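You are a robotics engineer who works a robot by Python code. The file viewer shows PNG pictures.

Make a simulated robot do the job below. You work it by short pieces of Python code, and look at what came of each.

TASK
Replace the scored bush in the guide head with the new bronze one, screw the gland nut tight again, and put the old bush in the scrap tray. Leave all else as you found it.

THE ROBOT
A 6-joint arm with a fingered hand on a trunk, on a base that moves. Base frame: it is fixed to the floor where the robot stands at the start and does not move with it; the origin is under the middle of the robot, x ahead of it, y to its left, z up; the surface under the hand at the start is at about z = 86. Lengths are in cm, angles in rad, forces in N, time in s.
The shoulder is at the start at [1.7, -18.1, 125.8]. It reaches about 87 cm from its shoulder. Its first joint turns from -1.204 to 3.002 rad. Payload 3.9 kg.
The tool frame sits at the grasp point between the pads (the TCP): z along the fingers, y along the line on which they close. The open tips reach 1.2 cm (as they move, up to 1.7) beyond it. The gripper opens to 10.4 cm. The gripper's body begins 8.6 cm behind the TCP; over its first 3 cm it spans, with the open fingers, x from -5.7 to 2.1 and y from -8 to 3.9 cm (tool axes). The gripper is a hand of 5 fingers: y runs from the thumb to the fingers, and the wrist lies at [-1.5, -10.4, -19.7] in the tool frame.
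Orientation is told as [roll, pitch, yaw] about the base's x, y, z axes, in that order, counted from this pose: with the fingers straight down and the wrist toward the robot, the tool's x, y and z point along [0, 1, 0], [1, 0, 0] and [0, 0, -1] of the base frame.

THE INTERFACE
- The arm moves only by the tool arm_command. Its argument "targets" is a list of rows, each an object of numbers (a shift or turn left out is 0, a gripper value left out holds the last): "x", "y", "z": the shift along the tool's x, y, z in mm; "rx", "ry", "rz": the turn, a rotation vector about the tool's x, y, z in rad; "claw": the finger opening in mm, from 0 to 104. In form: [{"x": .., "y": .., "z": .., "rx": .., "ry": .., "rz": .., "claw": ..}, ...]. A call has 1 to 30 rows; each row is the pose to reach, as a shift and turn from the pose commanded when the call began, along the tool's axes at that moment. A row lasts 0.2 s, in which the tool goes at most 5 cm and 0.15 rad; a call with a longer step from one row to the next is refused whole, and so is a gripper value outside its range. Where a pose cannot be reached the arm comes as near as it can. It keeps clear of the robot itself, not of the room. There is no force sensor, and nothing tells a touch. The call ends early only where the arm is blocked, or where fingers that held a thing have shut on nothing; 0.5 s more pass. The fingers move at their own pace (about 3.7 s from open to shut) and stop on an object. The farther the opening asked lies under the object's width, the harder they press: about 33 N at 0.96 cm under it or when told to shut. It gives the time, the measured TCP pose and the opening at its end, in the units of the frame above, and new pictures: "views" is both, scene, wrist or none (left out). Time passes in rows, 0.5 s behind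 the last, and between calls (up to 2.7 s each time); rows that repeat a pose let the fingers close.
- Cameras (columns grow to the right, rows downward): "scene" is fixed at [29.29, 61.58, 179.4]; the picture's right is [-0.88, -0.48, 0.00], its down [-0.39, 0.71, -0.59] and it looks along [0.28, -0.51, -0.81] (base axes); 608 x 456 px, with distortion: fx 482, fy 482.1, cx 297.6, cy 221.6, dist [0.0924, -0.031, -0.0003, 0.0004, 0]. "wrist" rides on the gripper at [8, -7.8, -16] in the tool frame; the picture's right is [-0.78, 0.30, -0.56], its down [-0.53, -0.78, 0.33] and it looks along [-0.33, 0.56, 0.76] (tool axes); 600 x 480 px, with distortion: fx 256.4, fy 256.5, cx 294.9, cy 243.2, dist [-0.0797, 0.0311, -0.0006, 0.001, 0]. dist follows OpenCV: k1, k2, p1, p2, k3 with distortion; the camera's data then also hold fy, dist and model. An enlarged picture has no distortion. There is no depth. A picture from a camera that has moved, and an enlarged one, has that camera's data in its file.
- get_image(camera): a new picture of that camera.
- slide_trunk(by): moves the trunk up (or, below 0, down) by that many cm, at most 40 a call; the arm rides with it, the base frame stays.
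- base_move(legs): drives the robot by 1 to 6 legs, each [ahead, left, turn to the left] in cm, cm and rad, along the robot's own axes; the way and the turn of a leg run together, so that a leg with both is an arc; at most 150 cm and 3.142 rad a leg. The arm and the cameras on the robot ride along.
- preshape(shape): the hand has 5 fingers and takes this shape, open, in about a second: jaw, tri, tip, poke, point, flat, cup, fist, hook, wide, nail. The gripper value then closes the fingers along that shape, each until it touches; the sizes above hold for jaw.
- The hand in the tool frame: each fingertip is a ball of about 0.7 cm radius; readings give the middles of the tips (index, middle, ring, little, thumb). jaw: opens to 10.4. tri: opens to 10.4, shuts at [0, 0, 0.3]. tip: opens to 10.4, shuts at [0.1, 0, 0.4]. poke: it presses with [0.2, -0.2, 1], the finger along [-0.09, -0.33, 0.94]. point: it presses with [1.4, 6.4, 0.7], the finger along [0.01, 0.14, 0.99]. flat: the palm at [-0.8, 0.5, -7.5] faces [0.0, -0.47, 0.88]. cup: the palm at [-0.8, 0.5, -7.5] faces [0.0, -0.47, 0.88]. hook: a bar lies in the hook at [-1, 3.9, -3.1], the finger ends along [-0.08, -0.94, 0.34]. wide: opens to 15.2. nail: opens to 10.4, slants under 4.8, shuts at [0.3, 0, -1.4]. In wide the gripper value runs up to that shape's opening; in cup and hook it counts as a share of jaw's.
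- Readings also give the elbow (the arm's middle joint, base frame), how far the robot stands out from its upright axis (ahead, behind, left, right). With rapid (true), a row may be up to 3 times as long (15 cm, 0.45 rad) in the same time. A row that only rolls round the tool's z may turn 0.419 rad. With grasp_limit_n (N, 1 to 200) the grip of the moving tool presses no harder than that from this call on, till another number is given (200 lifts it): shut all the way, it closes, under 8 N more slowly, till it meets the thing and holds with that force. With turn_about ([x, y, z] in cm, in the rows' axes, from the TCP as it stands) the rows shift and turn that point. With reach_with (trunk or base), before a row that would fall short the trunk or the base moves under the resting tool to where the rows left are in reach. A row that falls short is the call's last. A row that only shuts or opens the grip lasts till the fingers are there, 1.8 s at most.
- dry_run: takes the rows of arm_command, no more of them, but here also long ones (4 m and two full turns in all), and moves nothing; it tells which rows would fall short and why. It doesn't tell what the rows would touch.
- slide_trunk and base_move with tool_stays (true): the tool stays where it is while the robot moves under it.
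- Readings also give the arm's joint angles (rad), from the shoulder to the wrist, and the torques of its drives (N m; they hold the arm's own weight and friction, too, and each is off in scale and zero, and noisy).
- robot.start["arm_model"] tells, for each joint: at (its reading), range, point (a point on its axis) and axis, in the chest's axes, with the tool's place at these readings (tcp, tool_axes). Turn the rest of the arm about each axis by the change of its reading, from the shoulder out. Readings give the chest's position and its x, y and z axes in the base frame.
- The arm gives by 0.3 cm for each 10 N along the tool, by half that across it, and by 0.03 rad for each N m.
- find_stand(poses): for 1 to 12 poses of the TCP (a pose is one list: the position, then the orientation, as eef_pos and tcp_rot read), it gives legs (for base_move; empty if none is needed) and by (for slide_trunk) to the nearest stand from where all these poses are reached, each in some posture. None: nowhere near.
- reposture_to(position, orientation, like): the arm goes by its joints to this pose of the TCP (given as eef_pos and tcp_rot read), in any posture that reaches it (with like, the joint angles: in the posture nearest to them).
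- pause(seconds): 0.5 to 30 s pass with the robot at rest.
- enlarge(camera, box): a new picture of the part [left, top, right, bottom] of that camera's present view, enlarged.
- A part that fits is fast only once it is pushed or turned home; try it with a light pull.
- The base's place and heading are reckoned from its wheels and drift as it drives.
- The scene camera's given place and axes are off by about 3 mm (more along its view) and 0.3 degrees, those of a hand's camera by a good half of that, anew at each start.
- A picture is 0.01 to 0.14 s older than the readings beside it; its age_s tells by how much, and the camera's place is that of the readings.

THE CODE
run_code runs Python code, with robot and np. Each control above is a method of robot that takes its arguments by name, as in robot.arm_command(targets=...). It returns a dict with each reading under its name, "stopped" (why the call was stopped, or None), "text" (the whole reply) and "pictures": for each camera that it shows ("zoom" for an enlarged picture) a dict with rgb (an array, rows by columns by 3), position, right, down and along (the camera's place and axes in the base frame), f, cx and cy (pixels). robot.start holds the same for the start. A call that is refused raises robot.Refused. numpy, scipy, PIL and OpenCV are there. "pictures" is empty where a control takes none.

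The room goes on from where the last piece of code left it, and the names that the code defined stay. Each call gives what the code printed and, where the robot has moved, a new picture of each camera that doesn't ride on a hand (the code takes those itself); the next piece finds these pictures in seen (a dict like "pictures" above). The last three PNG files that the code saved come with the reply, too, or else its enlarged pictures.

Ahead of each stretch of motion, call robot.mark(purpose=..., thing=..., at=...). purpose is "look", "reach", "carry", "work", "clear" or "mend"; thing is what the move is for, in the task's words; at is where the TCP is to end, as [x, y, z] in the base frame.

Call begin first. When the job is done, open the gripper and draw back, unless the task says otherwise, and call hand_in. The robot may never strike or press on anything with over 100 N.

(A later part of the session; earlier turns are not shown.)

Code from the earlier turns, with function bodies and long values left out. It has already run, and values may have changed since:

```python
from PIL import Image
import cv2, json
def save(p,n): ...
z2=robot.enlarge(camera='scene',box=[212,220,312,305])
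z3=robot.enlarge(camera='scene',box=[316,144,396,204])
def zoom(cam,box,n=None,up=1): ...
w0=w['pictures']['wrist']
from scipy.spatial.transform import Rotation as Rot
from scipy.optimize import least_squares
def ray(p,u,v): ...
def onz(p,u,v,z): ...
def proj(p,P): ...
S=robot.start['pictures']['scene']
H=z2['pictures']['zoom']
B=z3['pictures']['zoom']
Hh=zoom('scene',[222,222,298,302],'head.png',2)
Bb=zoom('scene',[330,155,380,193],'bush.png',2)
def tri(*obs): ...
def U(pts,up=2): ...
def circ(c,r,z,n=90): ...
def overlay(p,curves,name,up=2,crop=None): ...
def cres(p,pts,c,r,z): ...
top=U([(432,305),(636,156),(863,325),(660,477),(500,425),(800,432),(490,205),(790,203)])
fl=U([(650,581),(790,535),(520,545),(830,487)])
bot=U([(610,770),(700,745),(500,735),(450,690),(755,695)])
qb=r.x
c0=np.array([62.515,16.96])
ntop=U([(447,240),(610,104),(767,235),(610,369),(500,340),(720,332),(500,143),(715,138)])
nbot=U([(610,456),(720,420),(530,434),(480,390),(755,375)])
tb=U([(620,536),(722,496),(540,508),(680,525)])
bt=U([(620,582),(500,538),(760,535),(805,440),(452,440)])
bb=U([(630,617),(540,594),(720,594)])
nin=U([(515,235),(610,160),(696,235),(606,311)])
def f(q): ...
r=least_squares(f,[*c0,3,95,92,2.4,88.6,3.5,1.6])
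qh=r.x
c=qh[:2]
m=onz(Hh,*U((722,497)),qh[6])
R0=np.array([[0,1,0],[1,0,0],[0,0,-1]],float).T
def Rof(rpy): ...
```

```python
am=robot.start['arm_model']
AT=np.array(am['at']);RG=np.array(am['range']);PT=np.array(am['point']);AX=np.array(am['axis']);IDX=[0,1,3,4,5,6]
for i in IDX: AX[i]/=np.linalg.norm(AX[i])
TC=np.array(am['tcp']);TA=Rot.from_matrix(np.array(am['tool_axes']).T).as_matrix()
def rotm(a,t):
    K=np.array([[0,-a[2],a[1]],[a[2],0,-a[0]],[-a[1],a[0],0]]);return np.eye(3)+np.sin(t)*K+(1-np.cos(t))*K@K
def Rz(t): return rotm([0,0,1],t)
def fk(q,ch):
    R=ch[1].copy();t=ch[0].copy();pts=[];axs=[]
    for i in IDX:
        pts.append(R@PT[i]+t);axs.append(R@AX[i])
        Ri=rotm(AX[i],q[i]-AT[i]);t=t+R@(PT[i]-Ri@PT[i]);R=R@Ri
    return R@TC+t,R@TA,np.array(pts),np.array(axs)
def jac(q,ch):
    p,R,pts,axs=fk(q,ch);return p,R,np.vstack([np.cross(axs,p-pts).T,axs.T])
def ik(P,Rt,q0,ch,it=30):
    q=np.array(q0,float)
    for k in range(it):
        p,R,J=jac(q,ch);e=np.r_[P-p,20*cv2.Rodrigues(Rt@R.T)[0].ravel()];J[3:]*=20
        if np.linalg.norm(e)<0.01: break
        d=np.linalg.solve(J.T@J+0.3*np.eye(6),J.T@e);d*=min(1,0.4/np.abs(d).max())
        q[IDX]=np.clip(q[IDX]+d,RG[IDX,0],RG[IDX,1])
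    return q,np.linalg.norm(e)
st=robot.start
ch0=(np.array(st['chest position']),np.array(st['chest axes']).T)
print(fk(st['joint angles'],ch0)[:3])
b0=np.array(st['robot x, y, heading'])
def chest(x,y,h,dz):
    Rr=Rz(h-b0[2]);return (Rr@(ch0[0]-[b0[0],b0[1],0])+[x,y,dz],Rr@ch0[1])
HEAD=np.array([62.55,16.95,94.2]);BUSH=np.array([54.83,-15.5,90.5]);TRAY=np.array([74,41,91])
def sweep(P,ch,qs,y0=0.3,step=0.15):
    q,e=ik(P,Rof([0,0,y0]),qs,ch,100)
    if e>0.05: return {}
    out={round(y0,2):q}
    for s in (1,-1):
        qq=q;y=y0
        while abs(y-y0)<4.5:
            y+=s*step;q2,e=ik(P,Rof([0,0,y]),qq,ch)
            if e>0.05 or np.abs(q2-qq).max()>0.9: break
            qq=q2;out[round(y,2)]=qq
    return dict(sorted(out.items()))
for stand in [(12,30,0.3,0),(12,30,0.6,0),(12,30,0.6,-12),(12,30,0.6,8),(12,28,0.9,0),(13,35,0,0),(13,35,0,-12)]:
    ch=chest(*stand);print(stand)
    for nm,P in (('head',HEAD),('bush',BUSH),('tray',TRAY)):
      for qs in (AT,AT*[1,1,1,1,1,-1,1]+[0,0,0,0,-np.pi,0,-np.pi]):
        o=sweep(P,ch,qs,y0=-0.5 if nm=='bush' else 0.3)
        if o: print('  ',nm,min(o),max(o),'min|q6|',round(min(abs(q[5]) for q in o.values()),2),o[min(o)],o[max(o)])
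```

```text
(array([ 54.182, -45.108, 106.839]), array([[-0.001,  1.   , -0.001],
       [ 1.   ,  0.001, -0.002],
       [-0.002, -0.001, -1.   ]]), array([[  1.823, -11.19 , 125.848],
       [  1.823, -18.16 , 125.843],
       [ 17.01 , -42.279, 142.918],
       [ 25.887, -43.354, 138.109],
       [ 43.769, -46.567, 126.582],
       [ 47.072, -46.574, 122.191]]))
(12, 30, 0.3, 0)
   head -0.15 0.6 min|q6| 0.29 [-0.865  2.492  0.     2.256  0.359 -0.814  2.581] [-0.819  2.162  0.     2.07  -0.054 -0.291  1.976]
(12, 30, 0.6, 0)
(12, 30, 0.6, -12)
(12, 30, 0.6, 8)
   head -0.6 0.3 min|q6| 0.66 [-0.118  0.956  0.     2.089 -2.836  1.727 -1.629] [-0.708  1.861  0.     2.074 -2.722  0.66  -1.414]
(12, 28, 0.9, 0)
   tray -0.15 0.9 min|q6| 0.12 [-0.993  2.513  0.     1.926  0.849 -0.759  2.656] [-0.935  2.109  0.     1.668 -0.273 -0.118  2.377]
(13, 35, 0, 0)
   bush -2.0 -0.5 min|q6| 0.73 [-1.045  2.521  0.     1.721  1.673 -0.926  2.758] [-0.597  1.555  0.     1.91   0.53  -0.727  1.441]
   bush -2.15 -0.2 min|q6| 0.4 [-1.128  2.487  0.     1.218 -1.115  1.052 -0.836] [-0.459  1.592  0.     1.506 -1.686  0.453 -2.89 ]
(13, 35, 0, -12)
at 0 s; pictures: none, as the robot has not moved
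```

```python
import time
W0=PT[5];SH=PT[1];WT=TA.T@(W0-TC);print(WT)
def sp1(a,u,v):
    u=u-a*(a@u);v=v-a*(a@v);return np.arctan2(a@np.cross(u,v),u@v)
def sp2(a1,a2,u,v):
    c=a1@a2;al=(c*(a2@u)-a1@v)/(c*c-1);be=(c*(a1@v)-a2@u)/(c*c-1);cr=np.cross(a1,a2)
    g=(u@u-al*al-be*be-2*al*be*c)/(cr@cr)
    if g<0: return []
    out=[]
    for s in (1,-1):
        z=al*a1+be*a2+s*np.sqrt(g)*cr;out.append((sp1(a1,z,v),sp1(a2,u,z)))
    return out
wrap=lambda a:(a+np.pi)%(2*np.pi)-np.pi
_q4=np.linspace(RG[3,0],RG[3,1],200);_d=np.array([np.linalg.norm(PT[3]+rotm(AX[3],t-AT[3])@(W0-PT[3])-SH) for t in _q4]);k=_d.argmax();print(_d.max(),_d[-1],_q4[k])
def iks(P,R,ch):
    Rc=ch[1].T@R;w=ch[1].T@(P+R@WT-ch[0])-SH;d=np.linalg.norm(w)
    if d>_d.max() or d<_d[-1]: return []
    k=_d.argmax();q4=np.interp(d,_d[k:][::-1],_q4[k:][::-1]);R4=rotm(AX[3],q4-AT[3]);u=PT[3]+R4@(W0-PT[3])-SH
    out=[]
    for t1,t2 in sp2(AX[0],AX[1],u,w):
        Rw=(rotm(AX[0],t1)@rotm(AX[1],t2)@R4).T@Rc@TA.T
        for t5,t6 in sp2(AX[4],AX[5],AX[6],Rw@AX[6]):
            t7=sp1(AX[6],AX[5],(rotm(AX[4],t5)@rotm(AX[5],t6)).T@Rw@AX[5])
            q=wrap(AT+[t1,t2,0,q4-AT[3],t5,t6,t7])
            if np.all(q>=RG[:,0]-1e-9) and np.all(q<=RG[:,1]+1e-9): out.append(q)
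    return out
def ranges(P,ch,step=0.1,lo=-2.6,hi=3.3,mg=0.03):
    done=[];act=[]
    for y in np.arange(lo,hi,step):
        sol=[q for q in iks(P,Rz(y)@R0,ch) if np.all(q[IDX]>RG[IDX,0]+mg) and np.all(q[IDX]<RG[IDX,1]-mg)];new=[]
        for q in sol:
            for a in act:
                if np.abs(a[-1][1]-q).max()<0.5: a.append((y,q));new.append(a);act=[b for b in act if b is not a];break
            else: new.append([(y,q)])
        done+=act;act=new
    return done+act
def show(stand):
    ch=chest(*stand);print(stand,end=' ')
    for nm,P in (('head',HEAD),('bush',BUSH),('tray',TRAY)):
        print(nm,[(round(float(a[0][0]),1),round(float(a[-1][0]),1),'+' if a[0][1][5]>0 else '-') for a in ranges(P,ch) if len(a)>2],end=' ')
    print()
t=time.time()
for dz in (8,0,-10,-20):
  for s in [(12,30,0.3),(12,30,0.6),(12,28,0.9),(13,35,0),(13,40,0.3),(10,20,0.6),(5,30,0.6),(5,20,0.9),(0,25,0.9)]: show(s+(dz,))
print(time.time()-t)
```

```text
[ -1.499 -10.438 -19.727]
64.84046286627937 31.252823074702526 0.3711698994974874
(12, 30, 0.3, 8) head [(-1.0, -0.6, '+'), (0.2, 0.5, '+'), (-1.0, 1.9, '-'), (0.9, 1.9, '+')] bush [(-1.8, -1.4, '-'), (-1.8, -1.4, '+'), (-1.7, -1.4, '-'), (-2.0, -1.4, '+'), (1.2, 2.2, '-'), (1.2, 2.2, '+')] tray [(-1.0, 0.1, '+'), (-1.0, 1.7, '-'), (0.9, 1.7, '+')] 
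(12, 30, 0.6, 8) head [(-0.6, -0.1, '+'), (-0.6, 0.0, '-'), (-0.3, 0.0, '+'), (-0.4, 0.0, '-'), (1.6, 2.5, '-'), (1.6, 2.5, '+'), (1.6, 2.5, '+')] bush [] tray [(-1.6, -0.2, '+'), (-1.6, 2.2, '-'), (0.9, 2.2, '+')] 
(12, 28, 0.9, 8) head [(-2.6, -1.5, '-'), (-2.6, -1.1, '+')] bush [] tray [(0.4, 0.8, '+'), (-0.7, 2.6, '-'), (1.2, 2.6, '+')] 
(13, 35, 0, 8) head [(-1.5, -0.5, '+'), (-1.5, 1.5, '-'), (0.4, 1.5, '+')] bush [(-0.9, 0.0, '+'), (-0.8, 0.1, '-'), (-0.1, 0.1, '+'), (-1.7, 1.6, '-'), (0.2, 1.6, '+')] tray [(0.3, 1.4, '-'), (1.0, 1.4, '+')] 
(13, 40, 0.3, 8) head [(-0.2, 0.6, '+'), (-0.3, 0.9, '-'), (1.1, 1.6, '-'), (1.0, 1.6, '+'), (-0.8, 2.0, '-'), (0.9, 2.0, '+')] bush [(-2.3, -1.8, '-'), (-2.3, -1.8, '+'), (-2.0, -1.8, '-'), (-2.0, -1.8, '+'), (0.9, 1.4, '-'), (0.8, 1.4, '+')] tray [(-1.6, -0.2, '+'), (-1.6, 2.0, '-'), (0.6, 2.0, '+')] 
(10, 20, 0.6, 8) head [(0.3, 0.9, '+'), (0.4, 1.3, '-'), (1.6, 1.9, '-'), (0.9, 1.9, '+'), (-0.5, 2.3, '-'), (1.2, 2.3, '+')] bush [(-2.6, -2.4, '+'), (-2.6, -2.4, '+'), (2.8, 3.2, '-'), (2.8, 3.2, '+'), (2.8, 3.2, '-'), (2.8, 3.2, '+')] tray [(-0.8, 0.1, '+'), (-0.8, 1.7, '-'), (0.9, 1.7, '+')] 
(5, 30, 0.6, 8) head [(-0.6, 0.0, '+'), (-0.3, 0.8, '+'), (-0.6, 1.0, '-'), (0.5, 1.0, '+'), (1.2, 1.7, '-'), (1.2, 1.7, '+'), (-0.7, 2.3, '-'), (1.1, 2.3, '+')] bush [(-2.6, -2.3, '-'), (-2.6, -2.3, '+'), (1.5, 2.4, '-'), (1.4, 2.4, '+')] tray [(-1.0, -0.3, '+'), (-1.0, 1.5, '-'), (0.7, 1.5, '+')] 
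(5, 20, 0.9, 8) head [(-0.6, -0.2, '-'), (-0.6, -0.2, '+'), (-0.6, -0.2, '-'), (-1.6, -0.2, '+'), (2.0, 2.5, '+'), (2.0, 2.8, '-'), (2.0, 2.8, '+')] bush [] tray [(-0.9, -0.4, '+'), (-0.9, 1.7, '-'), (1.0, 1.7, '+')] 
(0, 25, 0.9, 8) head [(-0.9, -0.5, '-'), (-0.9, -0.5, '+'), (-1.6, -0.5, '-'), (-1.6, -0.5, '+'), (1.8, 2.1, '+'), (1.8, 2.6, '-'), (1.8, 2.6, '+')] bush [(1.8, 2.0, '-'), (1.7, 2.0, '+'), (2.7, 3.2, '+')] tray [(-0.8, -0.6, '+'), (-0.8, 1.4, '-'), (0.9, 1.4, '+')] 
(12, 30, 0.3, 0) head [(0.0, 0.6, '+'), (0.5, 1.0, '-'), (1.2, 1.5, '-'), (0.8, 1.5, '+'), (-0.2, 1.8, '-'), (1.0, 1.8, '+')] bush [(-2.1, -1.9, '-'), (-2.6, -1.9, '+'), (1.8, 2.2, '-'), (1.8, 2.2, '+'), (1.8, 2.8, '-'), (1.8, 3.2, '+')] tray [(-1.3, 0.0, '+'), (-1.3, 1.9, '-'), (0.9, 1.9, '+')] 
(12, 30, 0.6, 0) head [(-0.9, -0.6, '+'), (2.1, 2.5, '-'), (2.1, 2.5, '+'), (2.1, 2.5, '-'), (2.9, 3.2, '-'), (2.1, 3.2, '+')] bush [] tray [(-0.9, -0.2, '+'), (-0.9, 2.1, '-'), (0.9, 2.1, '+')] 
(12, 28, 0.9, 0) head [] bush [] tray [(0.3, 0.5, '+'), (0.3, 1.0, '+'), (0.3, 1.2, '-'), (1.4, 1.9, '-'), (1.4, 1.9, '+'), (-0.2, 2.4, '-'), (1.3, 2.4, '+')] 
(13, 35, 0, 0) head [(-1.3, -0.5, '+'), (-1.3, 1.3, '-'), (0.6, 1.3, '+')] bush [(-1.4, -0.6, '-'), (-1.3, -0.6, '+'), (-1.9, -0.6, '-'), (-1.9, -0.6, '+'), (0.4, 1.1, '+'), (0.4, 1.5, '-'), (0.4, 1.5, '+')] tray [(0.5, 1.6, '-'), (1.1, 1.6, '+')] 
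(13, 40, 0.3, 0) head [(-0.5, 0.0, '-'), (-0.5, 0.0, '+'), (-0.5, 0.0, '-'), (-0.5, 0.0, '+'), (1.1, 1.3, '-'), (1.1, 2.0, '-'), (1.1, 2.0, '+'), (1.1, 2.5, '+')] bush [(-2.6, -2.3, '-'), (-2.6, -2.3, '+'), (1.4, 1.7, '-'), (1.4, 1.7, '+')] tray [(-1.2, -0.2, '+'), (-1.2, 1.9, '-'), (0.6, 1.9, '+')] 
(10, 20, 0.6, 0) head [(0.0, 1.0, '+'), (0.2, 1.2, '-'), (0.2, 1.2, '+'), (0.0, 2.2, '-'), (1.3, 2.2, '+'), (1.5, 2.4, '+')] bush [] tray [(-1.0, 0.1, '+'), (-1.0, 1.9, '-'), (0.9, 1.9, '+')] 
(5, 30, 0.6, 0) head [(-0.5, -0.1, '-'), (-0.5, -0.1, '+'), (-0.8, -0.1, '-'), (-0.8, -0.1, '+'), (1.5, 2.2, '-'), (1.5, 2.2, '+'), (1.5, 3.0, '+')] bush [(2.3, 2.7, '-'), (2.3, 3.1, '-'), (2.3, 3.1, '+'), (2.3, 3.1, '+')] tray [(-1.2, -0.3, '+'), (-1.2, 1.8, '-'), (0.8, 1.8, '+')] 
(5, 20, 0.9, 0) head [(-1.1, -0.6, '-'), (-2.6, -0.6, '+'), (2.4, 2.8, '-'), (2.4, 2.8, '+'), (2.4, 3.2, '-'), (2.4, 3.2, '+')] bush [] tray [(-1.2, -0.4, '+'), (-1.2, 1.9, '-'), (1.0, 1.9, '+')] 
(0, 25, 0.9, 0) head [(-1.7, -0.9, '-'), (-2.6, -0.9, '+'), (2.2, 2.4, '-'), (2.2, 2.6, '-'), (2.2, 2.6, '+'), (2.2, 3.2, '+')] bush [] tray [(-1.1, -0.6, '+'), (0.4, 0.6, '+'), (-1.1, 1.6, '-'), (0.9, 1.6, '+')] 
(12, 30, 0.3, -10) head [(0.2, 0.8, '+'), (0.3, 0.9, '-'), (0.3, 0.9, '+'), (0.2, 1.7, '-'), (1.2, 1.7, '+'), (1.1, 1.7, '+')] bush [(-2.6, -2.4, '+'), (2.3, 3.2, '-'), (2.3, 3.2, '+')] tray [(-1.0, 0.0, '+'), (-1.0, 1.8, '-'), (0.9, 1.8, '+')] 
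(12, 30, 0.6, -10) head [(2.3, 2.5, '-'), (2.3, 2.5, '+'), (2.3, 3.2, '-'), (2.3, 3.2, '+')] bush [] tray [(0.0, 1.8, '-'), (1.1, 1.8, '+')] 
(12, 28, 0.9, -10) head [] bush [] tray [(0.2, 1.1, '+'), (0.1, 1.2, '-'), (0.1, 1.2, '+'), (0.2, 2.2, '-'), (1.4, 2.2, '+'), (1.4, 2.6, '+')] 
(13, 35, 0, -10) head [] bush [(-1.2, -1.0, '-'), (-1.2, -1.0, '+'), (-2.2, -1.0, '-'), (-2.2, -1.0, '+'), (0.8, 1.3, '-'), (0.8, 1.3, '+'), (0.8, 1.9, '+')] tray [(0.6, 1.8, '-'), (1.1, 1.8, '+')] 
(13, 40, 0.3, -10) head [(-0.4, -0.2, '-'), (-0.4, -0.2, '+'), (-0.7, -0.2, '-'), (-0.7, -0.2, '+'), (1.3, 1.6, '-'), (1.3, 1.9, '-'), (1.3, 1.9, '+'), (1.3, 2.6, '+')] bush [(1.8, 2.5, '-'), (1.8, 3.2, '+')] tray [(-0.7, -0.1, '+'), (-0.7, 1.4, '-'), (0.7, 1.4, '+')] 
(10, 20, 0.6, -10) head [(0.4, 0.6, '-'), (0.4, 0.6, '+'), (0.4, 0.6, '-'), (0.4, 0.6, '+'), (1.3, 1.8, '-'), (1.3, 2.1, '-'), (1.4, 2.1, '+'), (1.4, 2.5, '+')] bush [] tray [(-0.8, 0.1, '+'), (-0.8, 2.1, '-'), (0.9, 2.1, '+')] 
(5, 30, 0.6, -10) head [(-1.0, -0.4, '-'), (-1.0, -0.4, '+'), (1.7, 2.0, '-'), (1.7, 2.1, '-'), (1.7, 2.1, '+'), (1.7, 3.2, '+')] bush [] tray [(-0.7, -0.3, '+'), (-0.7, 1.9, '-'), (0.9, 1.9, '+')] 
(5, 20, 0.9, -10) head [(-2.6, -2.4, '-'), (-1.5, -0.8, '-'), (-2.6, -0.8, '+'), (2.6, 3.2, '-'), (2.6, 3.2, '+')] bush [] tray [(0.5, 0.7, '+'), (1.1, 1.4, '-'), (1.1, 1.4, '+'), (-0.3, 2.1, '-'), (1.1, 2.1, '+')] 
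(0, 25, 0.9, -10) head [(-1.8, -1.1, '-'), (-2.6, -1.1, '+'), (2.4, 3.2, '-'), (2.4, 3.2, '+')] bush [] tray [(0.3, 0.6, '+'), (0.4, 0.7, '-'), (0.4, 0.7, '+'), (1.1, 1.4, '-'), (0.9, 1.4, '+'), (-0.7, 1.8, '-'), (1.0, 1.8, '+')] 
(12, 30, 0.3, -20) head [(0.4, 0.7, '+'), (0.5, 0.8, '+'), (0.4, 1.1, '-'), (0.5, 1.4, '-'), (0.9, 1.6, '+')] bush [(2.3, 3.2, '-'), (2.3, 3.2, '+')] tray [(-0.5, -0.1, '+'), (-0.5, 0.3, '-')] 
(12, 30, 0.6, -20) head [(2.2, 3.2, '-'), (2.2, 3.2, '+')] bush [] tray [] 
(12, 28, 0.9, -20) head [] bush [] tray [(0.5, 1.1, '+'), (0.1, 1.1, '+'), (0.1, 1.6, '-'), (0.5, 1.9, '-'), (1.5, 1.9, '+'), (1.3, 2.6, '+')] 
(13, 35, 0, -20) head [] bush [(-2.2, -1.0, '-'), (-2.2, -1.0, '+'), (0.8, 1.1, '-'), (0.8, 1.1, '+'), (0.8, 1.1, '-'), (0.8, 3.0, '+')] tray [(0.6, 1.1, '-')] 
(13, 40, 0.3, -20) head [(-0.6, -0.1, '-'), (-0.6, -0.1, '+'), (1.2, 1.6, '-'), (1.2, 1.7, '-'), (1.2, 1.7, '+'), (1.2, 2.5, '+')] bush [(1.8, 2.7, '-'), (1.8, 3.0, '+')] tray [] 
(10, 20, 0.6, -20) head [(0.4, 1.1, '+'), (0.1, 1.1, '+'), (0.1, 1.8, '-'), (0.4, 1.9, '-'), (1.5, 1.9, '+'), (1.3, 2.5, '+')] bush [] tray [(0.0, 1.6, '-'), (0.9, 1.6, '+')] 
(5, 30, 0.6, -20) head [(-0.9, -0.3, '-'), (-0.9, -0.3, '+'), (1.6, 1.9, '-'), (1.6, 1.9, '+'), (1.6, 2.0, '-'), (1.6, 3.2, '+')] bush [] tray [(0.3, 1.6, '-'), (0.9, 1.6, '+')] 
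(5, 20, 0.9, -20) head [(-2.6, -2.4, '-'), (-1.7, -0.7, '-'), (-2.6, -0.7, '+'), (2.5, 3.2, '-'), (2.5, 3.2, '+')] bush [] tray [(1.1, 1.4, '+'), (0.4, 1.8, '-'), (1.1, 1.8, '+')] 
(0, 25, 0.9, -20) head [(-1.9, -1.1, '-'), (-2.6, -1.1, '+'), (2.3, 3.2, '-'), (2.3, 3.2, '+')] bush [] tray [(0.3, 0.5, '+'), (0.4, 0.7, '+'), (0.4, 0.9, '-'), (1.5, 1.7, '-'), (0.9, 1.7, '+'), (0.0, 1.8, '-'), (1.0, 1.8, '+')] 
3.581001043319702
at 0 s; pictures: none, as the robot has not moved
```

```python
def ikb(P,R,ch):
    # present branch: elbow up (larger q2), q6<0
    Rc=ch[1].T@R;w=ch[1].T@(P+R@WT-ch[0])-SH;d=np.linalg.norm(w)
    if d>_d.max()-1 or d<_d[-1]: return None
    k=_d.argmax();q4=np.interp(d,_d[k:][::-1],_q4[k:][::-1]);R4=rotm(AX[3],q4-AT[3]);u=PT[3]+R4@(W0-PT[3])-SH
    s=sp2(AX[0],AX[1],u,w)
    if not s: return None
    t1,t2=max(s,key=lambda a:wrap(a[1]+AT[1]-1.57))
    Rw=(rotm(AX[0],t1)@rotm(AX[1],t2)@R4).T@Rc@TA.T
    for t5,t6 in sp2(AX[4],AX[5],AX[6],Rw@AX[6]):
        t7=sp1(AX[6],AX[5],(rotm(AX[4],t5)@rotm(AX[5],t6)).T@Rw@AX[5])
        q=wrap(AT+[t1,t2,0,q4-AT[3],t5,t6,t7])
        if q[5]<0: return q
def good(q,mg=0.06):
    return q is not None and np.all(q[IDX]>RG[IDX,0]+mg) and np.all(q[IDX]<RG[IDX,1]-mg) and q[1]>1.85 and q[5]<-0.2 and q[3]>0.75
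def rng(P,ch):
    ys=np.arange(-2.4,2.8,0.1);ok=[good(ikb(P,Rz(y)@R0,ch)) for y in ys];best=(0,0);i=0
    while i<len(ys):
        if ok[i]:
            j=i
            while j+1<len(ys) and ok[j+1]: j+=1
            if ys[j]-ys[i]>best[1]-best[0]: best=(round(float(ys[i]),1),round(float(ys[j]),1))
            i=j
        i+=1
    return best
res=[]
for dz in (5,9):
 for x in (4,7,10,12):
  for y in (20,24,28,32,36):
   for h in (0,0.1,0.2,0.3):
    ch=chest(x,y,h,dz);a=rng(HEAD,ch);a2=rng(HEAD+[0,0,6],ch);b=rng(BUSH,ch);t=rng(TRAY,ch)
    if t[1]>t[0]: res.append((round(a[1]-a[0],1),(x,y,h,dz),a,a2,b,rng(BUSH+[0,0,10],ch),t))
res.sort(reverse=True)
for r_ in res[:25]: print(r_)
print('card top',[tri((S,284,45),(S,284,45))] if 0 else [ (z,onz(S,284,45,z),onz(S,132,139,z)) for z in (108,110,112,114)])
```

```text
card top [(108, array([ 82.358, -28.856, 108.   ]), array([ 93.876,  14.211, 108.   ])), (110, array([ 80.871, -26.322, 110.   ]), array([ 92.067,  15.538, 110.   ])), (112, array([ 79.385, -23.789, 112.   ]), array([ 90.258,  16.865, 112.   ])), (114, array([ 77.898, -21.256, 114.   ]), array([ 88.449,  18.191, 114.   ]))]
at 0 s; pictures: none, as the robot has not moved
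```

```python
ch=chest(12,33,0.1,9)
for nm,P in (('head',HEAD),('bush',BUSH),('tray',TRAY)):
    for y in np.arange(-1.5,2,0.5): print(nm,y,ikb(P,Rz(y)@R0,ch),[q for q in iks(P,Rz(y)@R0,ch) if q[5]<0])
print(iks(np.array(st['eef_pos']),R0,ch0))
```

```text
head -1.5 [-1.223 -2.89   0.     1.723  2.083 -0.634  2.841] [array([ 0.412, -0.153,  0.   ,  1.723, -0.885, -1.991,  1.225])]
head -1.0 [-1.167 -2.896  0.     1.937  1.294 -0.558 -3.104] [array([ 0.268, -0.125,  0.   ,  1.937, -0.707, -1.777,  0.811])]
head -0.5 [-1.145 -3.009  0.     2.076  0.582 -0.701 -2.971] [array([ 0.174,  0.007,  0.   ,  2.076, -0.339, -1.662,  0.467])]
head 0.0 [-1.138  3.077  0.     2.109  0.06  -0.779  3.112] [array([ 0.142,  0.211,  0.   ,  2.109,  0.124, -1.579,  0.184])]
head 0.5 [-1.141  2.899  0.     2.026 -0.476 -0.648  2.954] [array([ 0.18 ,  0.375,  0.   ,  2.026,  0.572, -1.51 , -0.177])]
head 1.0 [-1.174  2.825  0.     1.849 -1.256 -0.514 -3.08 ] [array([ 0.291,  0.427,  0.   ,  1.849,  0.911, -1.591, -0.653])]
head 1.5 [-1.248  2.848  0.     1.616 -2.042 -0.634 -2.712] [array([ 0.453,  0.384,  0.   ,  1.616,  1.052, -1.836, -1.139])]
bush -1.5 [-1.216  2.427  0.     1.808  1.054 -0.815  2.945] [array([ 0.034,  0.821,  0.   ,  1.808,  0.181, -1.827,  1.628])]
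bush -1.0 [-1.134  2.224  0.     1.914  0.531 -0.845  2.743] [array([-0.193,  1.035,  0.   ,  1.914,  0.356, -1.433,  1.447]), array([-1.134,  2.224,  0.   ,  1.914,  0.531, -0.845,  2.743])]
bush -0.5 [-1.025  1.974  0.     1.899  0.163 -0.667  2.332] [array([-0.421,  1.283,  0.   ,  1.899,  0.508, -0.926,  1.245]), array([-1.025,  1.974,  0.   ,  1.899,  0.163, -0.667,  2.332])]
bush 0.0 [-0.978  1.853  0.     1.766 -0.21  -0.278  2.136] [array([-0.508,  1.391,  0.   ,  1.766,  0.882, -0.494,  0.611]), array([-0.978,  1.853,  0.   ,  1.766, -0.21 , -0.278,  2.136])]
bush 0.5 [-1.158  1.987  0.     1.539 -2.082 -0.336 -2.565] [array([-0.271,  1.241,  0.   ,  1.539,  1.652, -0.706, -0.669])]
bush 1.0 [-1.397  2.156  0.     1.247 -2.399 -0.768 -2.509] [array([ 0.096,  1.057,  0.   ,  1.247,  1.683, -1.271, -1.311])]
bush 1.5 [-1.634  2.3    0.     0.906 -2.53  -1.142 -2.672] [array([ 0.478,  0.905,  0.   ,  0.906,  1.403, -1.774, -1.845])]
tray -1.5 None []
tray -1.0 None []
tray -0.5 [-1.545 -2.661  0.     1.019  1.891 -0.592  2.168] []
tray 0.0 [-1.447 -2.717  0.     1.249  1.044 -0.312  2.57 ] [array([ 0.598, -0.353,  0.   ,  1.249, -0.44 , -1.206,  0.216])]
tray 0.5 [-1.447 -2.819  0.     1.257 -0.308 -0.249 -2.89 ] [array([ 0.621, -0.25 ,  0.   ,  1.257, -0.012, -1.247, -0.328])]
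tray 1.0 [-1.533 -2.915  0.     1.049 -1.579 -0.39  -2.132] [array([ 0.759, -0.16 ,  0.   ,  1.049,  0.348, -1.341, -0.826])]
tray 1.5 None []
[array([ 0.649,  0.923,  0.   ,  1.715,  0.925, -1.636,  0.115]), array([-0.577,  2.317,  0.   ,  1.715,  1.888, -0.247,  0.446]), array([-0.577,  2.317,  0.   ,  1.715, -1.254,  0.247, -2.695])]
at 0 s; pictures: none, as the robot has not moved
```

```python
def ikb(P,R,ch):
    s=[q for q in iks(np.array(P,float),R,ch) if q[5]<0 and q[1]<1.5]
    return min(s,key=lambda q:q[1]) if s else None
def good(q,mg=0.08):
    return q is not None and np.all(q[IDX]>RG[IDX,0]+mg) and np.all(q[IDX]<RG[IDX,1]-mg) and -0.1<q[1]<1.35 and q[5]<-0.3 and q[3]>0.75
res=[]
for dz in (6,9):
 for x in (7,10,12,14):
  for y in (28,31,34,37,40):
   for h in (0,0.1,0.2,0.3):
    ch=chest(x,y,h,dz);a=rng(HEAD,ch);a2=rng(HEAD+[0,0,6],ch);b=rng(BUSH,ch);t=rng(TRAY,ch)
    if t[1]>t[0] and b[0]<-1.2: res.append((round(a[1]-a[0],1),(x,y,h,dz),a,a2,b,rng(BUSH+[0,0,10],ch),t))
res.sort(reverse=True)
for r_ in res[:30]: print(r_)
print([onz(S,*q,86) for q in [(353,90),(303,66),(470,60)]])
```

```text
(2.9, (10, 37, 0.1, 9), (-1.3, 1.6), (-0.9, 1.5), (-1.8, 1.1), (0.8, 1.4), (0.9, 1.1))
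(2.9, (7, 40, 0.1, 9), (-1.3, 1.6), (-0.9, 1.5), (-2.3, 0.6), (0.3, 1.0), (0.5, 0.9))
(2.9, (7, 34, 0.2, 9), (-1.2, 1.7), (-0.7, 1.6), (-1.7, -0.5), (1.0, 1.5), (0.5, 0.9))
(2.8, (14, 40, 0.3, 9), (-0.8, 2.0), (1.2, 2.0), (-2.3, -1.9), (1.7, 1.8), (-0.2, 1.9))
(2.8, (14, 40, 0.1, 9), (-1.1, 1.7), (-0.6, 1.6), (-1.9, -0.9), (1.0, 1.4), (0.7, 1.6))
(2.8, (14, 37, 0.1, 9), (-1.2, 1.6), (-0.6, 1.5), (-1.8, -0.8), (1.1, 1.5), (1.1, 1.5))
(2.8, (12, 40, 0.3, 9), (-0.8, 2.0), (0.9, 1.9), (-2.2, -1.7), (0, 0), (-0.3, 1.7))
(2.8, (12, 40, 0.1, 9), (-1.2, 1.6), (-0.7, 1.5), (-1.9, -0.5), (0.8, 1.3), (0.6, 1.4))
(2.8, (12, 37, 0.2, 9), (-1.0, 1.8), (-0.5, 1.7), (-1.9, -1.2), (1.3, 1.6), (0.4, 1.5))
(2.8, (12, 37, 0.1, 9), (-1.2, 1.6), (-0.8, 1.5), (-1.8, -0.5), (1.0, 1.4), (1.0, 1.3))
(2.8, (10, 40, 0.3, 9), (-0.9, 1.9), (-0.6, 1.8), (-2.1, -1.6), (0, 0), (-0.5, 1.5))
(2.8, (10, 40, 0.2, 9), (-1.0, 1.8), (-0.6, 1.7), (-2.0, -1.0), (1.0, 1.3), (0.1, 1.4))
(2.8, (10, 40, 0.1, 9), (-1.2, 1.6), (-0.8, 1.5), (-2.0, 0.8), (0.7, 1.2), (0.6, 1.2))
(2.8, (7, 40, 0.2, 9), (-1.1, 1.7), (-0.7, 1.6), (-2.1, -0.5), (-1.7, -1.4), (0.0, 1.1))
(2.8, (7, 37, 0.2, 9), (-1.1, 1.7), (-0.7, 1.6), (-1.9, -0.5), (0.9, 1.3), (0.3, 1.0))
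(2.8, (7, 34, 0.3, 9), (-1.0, 1.8), (-0.5, 1.7), (-1.8, -1.1), (1.4, 1.7), (0.0, 1.1))
(2.7, (14, 40, 0.2, 9), (-0.9, 1.8), (-0.5, 1.8), (-2.0, -1.4), (1.4, 1.6), (0.2, 1.7))
(2.7, (12, 40, 0.2, 9), (-0.9, 1.8), (-0.5, 1.7), (-2.0, -1.3), (1.2, 1.4), (0.2, 1.6))
(2.7, (10, 37, 0.3, 9), (-0.8, 1.9), (-0.5, 1.8), (-2.0, -1.5), (1.5, 1.7), (-0.1, 1.5))
(2.7, (10, 37, 0.2, 9), (-1.0, 1.7), (-0.6, 1.6), (-1.8, -1.0), (1.2, 1.5), (0.4, 1.3))
(2.7, (7, 40, 0.3, 9), (-0.9, 1.8), (-0.6, 1.7), (-2.1, -1.3), (0, 0), (-0.7, 1.3))
(2.7, (7, 40, 0.1, 6), (-1.2, 1.5), (-0.6, 1.4), (-1.9, 0.7), (0.5, 1.0), (0.5, 1.0))
(2.7, (7, 37, 0.3, 9), (-0.9, 1.8), (-0.6, 1.7), (-2.0, -1.2), (1.2, 1.4), (-0.3, 1.2))
(2.7, (7, 37, 0.1, 6), (-1.2, 1.5), (-0.7, 1.4), (-1.7, 1.0), (0.6, 1.3), (0.8, 0.9))
(2.6, (12, 40, 0.3, 6), (-0.7, 1.9), (1.1, 1.9), (-2.2, -2.0), (0, 0), (-0.3, 1.8))
(2.6, (12, 40, 0.1, 6), (-1.0, 1.6), (-0.4, 1.5), (-1.8, -1.0), (0.9, 1.3), (0.7, 1.5))
(2.6, (10, 40, 0.3, 6), (-0.7, 1.9), (0.7, 1.8), (-2.1, -1.8), (0, 0), (-0.4, 1.6))
(2.6, (10, 40, 0.1, 6), (-1.0, 1.6), (-0.5, 1.4), (-1.8, -0.7), (0.8, 1.2), (0.6, 1.3))
(2.6, (10, 37, 0.1, 6), (-1.1, 1.5), (-0.4, 1.4), (-1.7, -0.6), (0.9, 1.3), (0.9, 1.3))
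(2.6, (7, 40, 0.3, 6), (-0.8, 1.8), (-0.5, 1.7), (-2.0, -1.5), (0, 0), (-0.6, 1.4))
[array([ 70.111, -47.463,  86.   ]), array([ 88.371, -50.318,  86.   ]), array([ 44.354, -76.724,  86.   ])]
at 0 s; pictures: none, as the robot has not moved
```

```python
def test(stand,P,yaw):
    x,y,h,dz=stand
    Pl=Rz(b0[2]-h)@(np.array(P,float)-[x,y,dz])+[b0[0],b0[1],0]
    r=robot.find_stand(poses=[list(map(float,Pl))+[0,0,float(yaw-h+b0[2])]])
    return r.get('legs'),r.get('by')
for stand in [(11,36,0.1,9),(9,34,0.15,9)]:
    ch=chest(*stand);print(stand)
    for nm,P,ys in (('head',HEAD,(-1.3,-1,-0.5,0,1,1.5)),('headup',HEAD+[0,0,6],(-1,0,1.3)),('bush',BUSH,(-1.5,-1.2,-0.9)),('bushup',BUSH+[0,0,5],(-1.2,-0.5,0)),('tray',[72.5,40.5,91],(0,0.4,0.8,1.2)),('trayup',[72.5,40.5,97],(0,0.4,0.8,1.2))):
        for y in ys:
            q=ikb(P,Rz(y)@R0,ch);print('  ',nm,y,q,test(stand,P,y),None if q is None else fk(q,ch)[2][2].round(0))
```

```text
(11, 36, 0.1, 9)
   head -1.3 [ 0.37  -0.061  0.     1.801 -0.748 -1.916  1.066] ([], 0.0) [ 28.  22. 105.]
   head -1 [ 0.289 -0.023  0.     1.921 -0.606 -1.804  0.838] ([], 0.0) [ 26.  20. 104.]
   head -0.5 [ 0.194  0.121  0.     2.051 -0.234 -1.672  0.519] ([], 0.0) [ 23.  15. 103.]
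   head 0 [ 0.159  0.319  0.     2.069  0.221 -1.547  0.229] ([], 0.0) [ 23.   9. 104.]
   head 1 [ 0.315  0.493  0.     1.781  0.978 -1.558 -0.687] ([], 0.0) [ 27.   4. 108.]
   head 1.5 [ 0.488  0.438  0.     1.534  1.092 -1.824 -1.191] ([], -10.0) [ 32.   6. 109.]
   headup -1 [ 0.362 -0.025  0.     2.023 -0.642 -1.947  0.731] ([], 0.0) [ 28.  21. 105.]
   headup 0 [ 0.237  0.364  0.     2.173  0.275 -1.719  0.273] ([], 0.0) [ 25.   8. 105.]
   headup 1.3 [ 0.469  0.511  0.     1.743  1.145 -1.793 -0.862] ([], 0.0) [ 31.   4. 110.]
   bush -1.5 [ 0.074  0.849  0.     1.708  0.206 -1.759  1.589] ([], 0.0) [ 21.  -6. 113.]
   bush -1.2 [-0.064  0.965  0.     1.786  0.317 -1.539  1.472] ([], 0.0) [ 19.  -9. 116.]
   bush -0.9 [-0.202  1.097  0.     1.818  0.428 -1.272  1.35 ] ([], 0.0) [ 17. -11. 119.]
   bushup -1.2 [-0.095  1.12   0.     1.892  0.46  -1.596  1.568] ([], 0.0) [ 19. -11. 120.]
   bushup -0.5 None ([], 0.0) None
   bushup 0 None ([[-7.5, -7.5, 0.0]], 0.0) None
   tray 0 [ 0.54  -0.301  0.     1.369 -0.376 -1.254  0.158] ([[0.0, 7.5, 0.0], [0.0, 0.0, 0.262]], 0.0) [ 32.  30. 109.]
   tray 0.4 [ 0.557 -0.213  0.     1.376 -0.032 -1.286 -0.256] ([[0.0, 0.0, 0.262]], -10.0) [ 33.  27. 108.]
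   tray 0.8 [ 0.639 -0.133  0.     1.263  0.274 -1.359 -0.642] ([[7.5, 0.0, 0.0]], 0.0) [ 36.  25. 110.]
   tray 1.2 [ 0.789 -0.081  0.     1.012  0.497 -1.446 -1.036] ([], -20.0) [ 39.  23. 113.]
   trayup 0 [ 0.569 -0.33   0.     1.508 -0.391 -1.413  0.107] ([[0.0, 0.0, 0.262]], 0.0) [ 32.  31. 110.]
   trayup 0.4 [ 0.588 -0.233  0.     1.514 -0.052 -1.454 -0.253] ([[0.0, 0.0, 0.262]], 0.0) [ 34.  28. 109.]
   trayup 0.8 [ 0.664 -0.144  0.     1.411  0.257 -1.524 -0.591] ([], -10.0) [ 36.  25. 110.]
   trayup 1.2 [ 0.794 -0.088  0.     1.194  0.488 -1.609 -0.945] ([], -20.0) [ 39.  24. 113.]
(9, 34, 0.15, 9)
   head -1.3 [ 0.415 -0.041  0.     1.737 -0.737 -1.933  1.12 ] ([], 0.0) [ 29.  20. 105.]
   head -1 [ 0.331 -0.007  0.     1.864 -0.609 -1.817  0.887] ([], 0.0) [ 26.  19. 104.]
   head -0.5 [ 0.229  0.125  0.     2.004 -0.254 -1.676  0.557] ([], 0.0) [ 24.  14. 103.]
   head 0 [ 0.188  0.314  0.     2.032  0.191 -1.546  0.258] ([], 0.0) [ 23.   8. 104.]
   head 1 [ 0.334  0.494  0.     1.75   0.957 -1.539 -0.663] ([], 0.0) [ 27.   3. 108.]
   head 1.5 [ 0.508  0.444  0.     1.497  1.081 -1.796 -1.175] ([], -10.0) [ 32.   5. 110.]
   headup -1 [ 0.401 -0.008  0.     1.966 -0.643 -1.957  0.781] ([], 0.0) [ 28.  19. 105.]
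   headup 0 [ 0.265  0.356  0.     2.135  0.242 -1.719  0.294] ([], 0.0) [ 25.   7. 105.]
   headup 1.3 [ 0.487  0.515  0.     1.71   1.125 -1.77  -0.846] ([], 0.0) [ 31.   3. 110.]
   bush -1.5 [ 0.073  0.852  0.     1.705  0.21  -1.786  1.63 ] ([], 0.0) [ 21.  -7. 113.]
   bush -1.2 [-0.067  0.967  0.     1.788  0.316 -1.568  1.515] ([], 0.0) [ 19. -10. 116.]
   bush -0.9 [-0.211  1.102  0.     1.827  0.421 -1.302  1.402] ([], 0.0) [ 17. -13. 120.]
   bushup -1.2 [-0.099  1.123  0.     1.894  0.463 -1.625  1.612] ([], 0.0) [ 19. -13. 120.]
   bushup -0.5 None ([], 0.0) None
   bushup 0 None ([[-7.5, -7.5, 0.0]], 0.0) None
   tray 0 [ 0.616 -0.265  0.     1.26  -0.375 -1.23   0.233] ([[0.0, 0.0, 0.262]], -10.0) [ 32.  28. 110.]
   tray 0.4 [ 0.625 -0.183  0.     1.274 -0.033 -1.244 -0.2  ] ([[0.0, 7.5, 0.0]], -10.0) [ 33.  26. 110.]
   tray 0.8 [ 0.706 -0.106  0.     1.155  0.28  -1.302 -0.61 ] ([], -20.0) [ 36.  23. 111.]
   tray 1.2 [ 0.875 -0.057  0.     0.858  0.512 -1.365 -1.036] ([[7.5, 0.0, 0.0]], -10.0) [ 40.  22. 115.]
   trayup 0 [ 0.639 -0.289  0.     1.408 -0.383 -1.393  0.18 ] ([], -10.0) [ 33.  29. 111.]
   trayup 0.4 [ 0.65  -0.199  0.     1.42  -0.048 -1.415 -0.198] ([[0.0, 0.0, 0.262]], 0.0) [ 34.  26. 110.]
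   trayup 0.8 [ 0.723 -0.115  0.     1.314  0.262 -1.471 -0.557] ([[7.5, 0.0, 0.0]], 0.0) [ 36.  24. 112.]
   trayup 1.2 [ 0.861 -0.061  0.     1.075  0.496 -1.542 -0.936] ([[7.5, 0.0, 0.0]], -10.0) [ 39.  22. 115.]
at 0 s; pictures: scene
```

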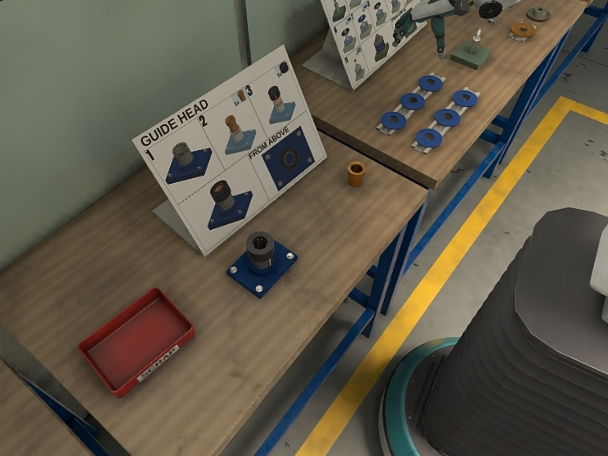

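```python
for stand in [(11,43,0.1,9),(12,45,0.06,9),(10,42,0.15,9)]:
    ch=chest(*stand);print(stand)
    for nm,P,ys in (('head',HEAD,(-1.3,-0.5,0,1.5)),('headup',HEAD+[0,0,6],(-1,0,1.3)),('bush',BUSH,(-1.4,-1.1)),('bushup',BUSH+[0,0,5],(-1.4,-1.1)),('tray',[73,41,91],(0.4,0.8,1.2)),('trayup',[73,41,97],(0.4,0.8,1.2))):
        for y in ys:
            q=ikb(P,Rz(y)@R0,ch);print('  ',nm,y,q,test(stand,P,y),None if q is None else fk(q,ch)[2][2].round(0))
ch=chest(11,43,0.1,9)
q1=ikb([60,15,104],Rz(-0.5)@R0,ch);print(q1)
for s in np.linspace(0,1,11):
    p,R,pts,_=fk(AT+(q1-AT)*s,ch);print(p.round(0),R[:,2].round(2),pts[2].round(0),pts[4].round(0))
```

```text
(11, 43, 0.1, 9)
   head -1.3 [ 0.351  0.143  0.     1.833 -0.537 -1.956  1.102] ([], 0.0) [ 28.  22. 105.]
   head -0.5 [ 0.167  0.38   0.     2.042  0.006 -1.652  0.647] ([], 0.0) [ 23.  14. 105.]
   head 0 [ 0.121  0.574  0.     2.026  0.431 -1.432  0.329] ([], 0.0) [ 22.   8. 107.]
   head 1.5 [ 0.507  0.571  0.     1.418  1.199 -1.803 -1.293] ([], -10.0) [ 32.   9. 112.]
   headup -1 [ 0.343  0.23   0.     2.044 -0.37  -2.004  0.841] ([], 0.0) [ 28.  19. 105.]
   headup 0 [ 0.188  0.655  0.     2.129  0.516 -1.57   0.406] ([], 0.0) [ 24.   6. 109.]
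   headup 1.3 [ 0.468  0.668  0.     1.636  1.281 -1.737 -0.958] ([], -10.0) [ 30.   6. 113.]
   bush -1.4 [ 0.053  0.974  0.     1.547  0.33  -1.525  1.487] ([], -10.0) [ 21.  -1. 116.]
   bush -1.1 [-0.096  1.087  0.     1.603  0.451 -1.279  1.355] ([[7.5, 0.0, 0.0]], 0.0) [ 19.  -4. 119.]
   bushup -1.4 [ 0.015  1.106  0.     1.659  0.46  -1.596  1.556] ([], 0.0) [ 20.  -4. 120.]
   bushup -1.1 [-0.187  1.275  0.     1.713  0.595 -1.294  1.484] ([], 0.0) [ 19.  -6. 125.]
   tray 0.4 [ 0.534 -0.077  0.     1.445  0.107 -1.333 -0.28 ] ([[0.0, 0.0, 0.262]], 0.0) [ 33.  30. 107.]
   tray 0.8 [ 0.62  -0.004  0.     1.313  0.403 -1.4   -0.668] ([[7.5, 0.0, 0.0]], 0.0) [ 36.  28. 109.]
   tray 1.2 [ 0.77   0.034  0.     1.055  0.6   -1.497 -1.075] ([], -20.0) [ 39.  27. 113.]
   trayup 0.4 [ 0.571 -0.085  0.     1.578  0.097 -1.502 -0.259] ([[0.0, 0.0, 0.262]], 0.0) [ 34.  30. 108.]
   trayup 0.8 [ 0.649 -0.004  0.     1.456  0.396 -1.559 -0.601] ([], -10.0) [ 36.  28. 110.]
   trayup 1.2 [ 0.779  0.037  0.     1.229  0.603 -1.649 -0.972] ([[7.5, 0.0, 0.0]], 0.0) [ 40.  27. 113.]
(12, 45, 0.06, 9)
   head -1.3 [ 0.342  0.148  0.     1.846 -0.52  -1.939  1.075] ([], 0.0) [ 28.  23. 105.]
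   head -0.5 [ 0.163  0.394  0.     2.043  0.037 -1.635  0.624] ([], 0.0) [ 23.  15. 105.]
   head 0 [ 0.124  0.583  0.     2.017  0.464 -1.417  0.293] ([], 0.0) [ 22.   9. 108.]
   head 1.5 [ 0.526  0.56   0.     1.393  1.191 -1.831 -1.335] ([], -10.0) [ 32.  11. 112.]
   headup -1 [ 0.336  0.241  0.     2.052 -0.341 -1.99   0.822] ([], 0.0) [ 28.  20. 105.]
   headup 0 [ 0.19   0.666  0.     2.12   0.548 -1.551  0.374] ([], 0.0) [ 23.   7. 110.]
   headup 1.3 [ 0.486  0.656  0.     1.613  1.282 -1.766 -0.999] ([], -10.0) [ 30.   8. 113.]
   bush -1.4 [ 0.108  0.945  0.     1.496  0.305 -1.497  1.407] ([], -10.0) [ 21.   1. 116.]
   bush -1.1 [-0.029  1.049  0.     1.55   0.439 -1.262  1.256] ([], -10.0) [ 19.  -1. 118.]
   bushup -1.4 [ 0.078  1.064  0.     1.61   0.422 -1.58   1.463] ([], -10.0) [ 20.  -1. 119.]
   bushup -1.1 [-0.098  1.21   0.     1.662  0.568 -1.302  1.359] ([], 0.0) [ 18.  -4. 123.]
   tray 0.4 [ 0.512 -0.082  0.     1.479  0.126 -1.352 -0.317] ([[0.0, 0.0, 0.262]], 0.0) [ 33.  31. 107.]
   tray 0.8 [ 0.601 -0.009  0.     1.344  0.415 -1.426 -0.697] ([], -10.0) [ 35.  29. 109.]
   tray 1.2 [ 0.749  0.028  0.     1.092  0.605 -1.53  -1.095] ([], -20.0) [ 39.  28. 112.]
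   trayup 0.4 [ 0.551 -0.09   0.     1.61   0.114 -1.521 -0.293] ([[0.0, 0.0, 0.262]], 0.0) [ 34.  31. 108.]
   trayup 0.8 [ 0.632 -0.01   0.     1.484  0.41  -1.583 -0.628] ([], -10.0) [ 36.  29. 109.]
   trayup 1.2 [ 0.762  0.03   0.     1.26   0.611 -1.679 -0.993] ([[7.5, 0.0, 0.0]], 0.0) [ 39.  28. 112.]
(10, 42, 0.15, 9)
   head -1.3 [ 0.352  0.184  0.     1.826 -0.507 -1.983  1.149] ([], 0.0) [ 29.  21. 105.]
   head -0.5 [ 0.158  0.422  0.     2.041  0.02  -1.661  0.707] ([], 0.0) [ 23.  12. 105.]
   head 0 [ 0.102  0.619  0.     2.029  0.435 -1.418  0.394] ([], 0.0) [ 22.   6. 108.]
   head 1.5 [ 0.481  0.613  0.     1.428  1.233 -1.763 -1.264] ([], -10.0) [ 32.   8. 112.]
   headup -1 None ([], 0.0) None
   headup 0 [ 0.166  0.709  0.     2.132  0.527 -1.55   0.474] ([], 0.0) [ 24.   4. 110.]
   headup 1.3 [ 0.438  0.718  0.     1.645  1.311 -1.687 -0.928] ([], 0.0) [ 30.   5. 113.]
   bush -1.4 [-0.017  1.031  0.     1.567  0.384 -1.518  1.575] ([], -10.0) [ 21.  -3. 118.]
   bush -1.1 [-0.184  1.155  0.     1.625  0.49  -1.256  1.465] ([], 0.0) [ 19.  -5. 121.]
   bushup -1.4 [-0.077  1.186  0.     1.678  0.534 -1.567  1.667] ([], 0.0) [ 21.  -5. 122.]
   bushup -1.1 [-0.341  1.407  0.     1.734  0.661 -1.213  1.658] ([], 0.0) [ 20.  -8. 129.]
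   tray 0.4 [ 0.547 -0.039  0.     1.429  0.117 -1.323 -0.238] ([], -10.0) [ 33.  29. 108.]
   tray 0.8 [ 0.629  0.034  0.     1.298  0.416 -1.381 -0.635] ([[7.5, 0.0, 0.0]], 0.0) [ 36.  27. 109.]
   tray 1.2 [ 0.779  0.07   0.     1.037  0.618 -1.475 -1.054] ([], -20.0) [ 39.  26. 113.]
   trayup 0.4 [ 0.583 -0.042  0.     1.563  0.11  -1.492 -0.216] ([], -10.0) [ 34.  29. 108.]
   trayup 0.8 [ 0.658  0.037  0.     1.442  0.411 -1.54  -0.567] ([], -10.0) [ 36.  27. 110.]
   trayup 1.2 [ 0.786  0.076  0.     1.215  0.621 -1.627 -0.949] ([], -20.0) [ 40.  26. 113.]
[ 0.22   0.612  0.     2.276  0.245 -1.916  0.792]
[ 69.   4. 116.] [-0. -0. -1.] [ 32.   3. 152.] [ 59.   1. 136.]
[ 65.   1. 114.] [-0.08 -0.01 -1.  ] [ 29.  -1. 149.] [ 57.  -1. 134.]
[ 62.  -0. 112.] [-0.14 -0.02 -0.99] [ 26.  -4. 146.] [ 55.  -2. 133.]
[ 60.  -1. 110.] [-0.17 -0.04 -0.98] [ 23.  -6. 141.] [ 53.  -2. 131.]
[ 58.  -1. 108.] [-0.19 -0.06 -0.98] [ 21.  -7. 136.] [ 52.  -1. 129.]
[ 57.   0. 107.] [-0.18 -0.07 -0.98] [ 20.  -7. 131.] [ 51.   1. 128.]
[ 57.   2. 106.] [-0.16 -0.09 -0.98] [ 20.  -6. 126.] [ 50.   3. 128.]
[ 57.   3. 107.] [-0.12 -0.09 -0.99] [ 20.  -4. 120.] [ 49.   5. 127.]
[ 57.   5. 108.] [-0.08 -0.08 -0.99] [ 21.  -1. 116.] [ 48.   8. 128.]
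[ 57.   8. 109.] [-0.04 -0.05 -1.  ] [ 23.   3. 112.] [ 48.  11. 129.]
[ 56.  10. 111.] [ 0.  0. -1.] [ 25.   7. 109.] [ 46.  14. 130.]
at 0 s; pictures: scene
```

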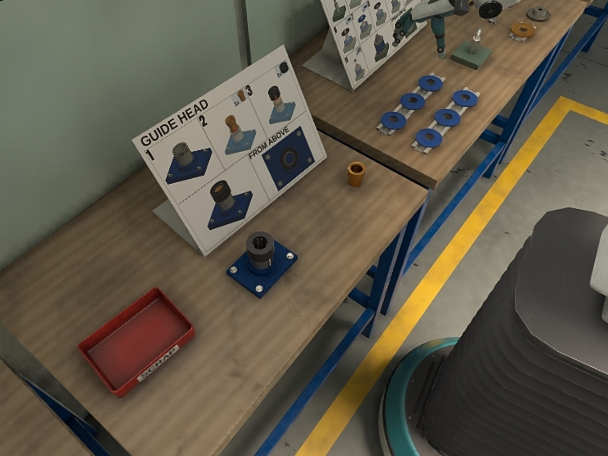

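```python
ch=chest(11,43,0.1,9)
for P,y in (([60,15,104],-0.5),(HEAD,0),(HEAD,-1.3),(HEAD,1.5),(BUSH,-1.2),([73,41,91],0.6)):
    q=ikb(P,Rz(y)@R0,ch);p,R,pts,ax=fk(q,ch);print(P,p,q,pts[4],np.array(P)+Rz(y)@R0@WT)
print(ch)
for s in (0.9,1.0): print(fk(AT+(q1-AT)*s,ch)[0])
```

```text
[60, 15, 104] [ 56.258  10.138 110.556] [ 0.22   0.612  0.     2.276  0.245 -1.916  0.792] [ 46.378  13.825 130.282] [ 50.121  18.688 123.727]
[62.55 16.95 94.2 ] [ 60.931  12.135 100.581] [ 0.121  0.574  0.     2.026  0.431 -1.432  0.329] [ 50.492  10.636 120.306] [ 52.112  15.451 113.927]
[62.55 16.95 94.2 ] [ 57.823  10.65  102.628] [ 0.351  0.143  0.     1.833 -0.537 -1.956  1.102] [ 53.584  20.306 122.354] [ 58.313  26.606 113.927]
[62.55 16.95 94.2 ] [61.833 13.508 96.276] [ 0.507  0.571  0.     1.418  1.199 -1.803 -1.293] [ 62.586   2.991 116.003] [ 63.307   6.432 113.927]
[ 54.83 -15.5   90.5 ] [ 55.439 -16.207  98.7  ] [-0.048  1.048  0.     1.59   0.411 -1.366  1.401] [ 50.258  -7.023 118.427] [ 49.651  -6.315 110.227]
[73, 41, 91] [72.392 32.955 94.767] [ 0.569 -0.037  0.     1.393  0.264 -1.362 -0.473] [ 64.622  25.826 114.493] [ 65.232  33.869 110.727]
(array([  9.157,  42.632, 134.84 ]), array([[ 0.995, -0.096,  0.027],
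       [ 0.096,  0.995, -0.001],
       [-0.026,  0.004,  1.   ]]))
[ 56.988   7.68  108.907]
[ 56.258  10.138 110.556]
at 0 s; pictures: none, as the robot has not moved
```

```python
QS=np.array([0.3,0.3,0,1.8,0.2,-1.4,0.1])
def ikn(P,R,ch,q0=None):
    if q0 is None:
        yaw=np.arctan2(R[1,1],R[0,1]);q0=QS+[0,0,0,0,0.5*yaw,0,-0.8*yaw]
    q,e=ik(np.array(P,float),R,q0,ch,40);return q if e<0.03 else None
def good(q,mg=0.08):
    return q is not None and np.all(q[IDX]>RG[IDX,0]+mg) and np.all(q[IDX]<RG[IDX,1]-mg) and -0.25<q[1]<1.35 and q[5]<-0.3 and q[3]>0.7
def rng(P,ch,y0=0.3):
    q0=ikn(P,Rz(y0)@R0,ch)
    if not good(q0): return (0,0)
    out=[]
    for s in (-1,1):
        y=y0;q=q0
        while abs(y)<3:
            q2=ikn(P,Rz(y+s*0.1)@R0,ch,q)
            if not good(q2) or np.abs(q2-q).max()>0.4: break
            q=q2;y+=s*0.1
        out.append(round(y,1))
    return tuple(out)
t=time.time();res=[]
for dz in (-6,0,6):
 for x in (9,13):
  for y in (28,34,40,46):
   for h in (0,0.2,0.4):
    ch=chest(x,y,h,dz);tt=rng([73,41,91],ch,0.7);b=rng(BUSH,ch,-1.0)
    if tt[1]>tt[0] and b[1]>b[0]:
        a=rng(HEAD,ch);res.append((round(a[1]-a[0],1),(x,y,h,dz),a,rng(HEAD+[0,0,6],ch),b,rng(BUSH+[0,0,7],ch,-1.),tt))
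res.sort(reverse=True)
for r_ in res[:30]: print(r_)
print(time.time()-t)
```

```text
(3.5, (9, 46, 0, 6), (-1.9, 1.6), (-1.6, 1.3), (-1.9, 0.4), (-2.1, 0.5), (0.6, 1.1))
(3.2, (13, 46, 0, 6), (-1.7, 1.5), (-1.5, 1.3), (-2.3, 0.6), (-2.5, -0.7), (0.7, 1.5))
(3.2, (9, 46, 0.2, 6), (-1.5, 1.7), (-1.2, 1.6), (-2.2, -0.9), (0, 0), (-0.6, 1.5))
(3.2, (9, 40, 0.2, 6), (-1.5, 1.7), (-1.2, 1.6), (-2.6, -0.9), (0, 0), (0.2, 1.4))
(3.2, (9, 34, 0.2, 6), (-1.5, 1.7), (-1.3, 1.5), (-1.9, -0.8), (0, 0), (0.7, 1.3))
(2.9, (9, 46, 0, 0), (-1.6, 1.3), (-1.3, 1.1), (-2.1, 0.5), (-2.2, 0.6), (0.7, 1.3))
(2.4, (9, 46, 0, -6), (-1.3, 1.1), (-0.8, 0.9), (-2.2, 0.6), (-1.9, -0.4), (0.7, 1.4))
2.8942010402679443
at 0 s; pictures: none, as the robot has not moved
```

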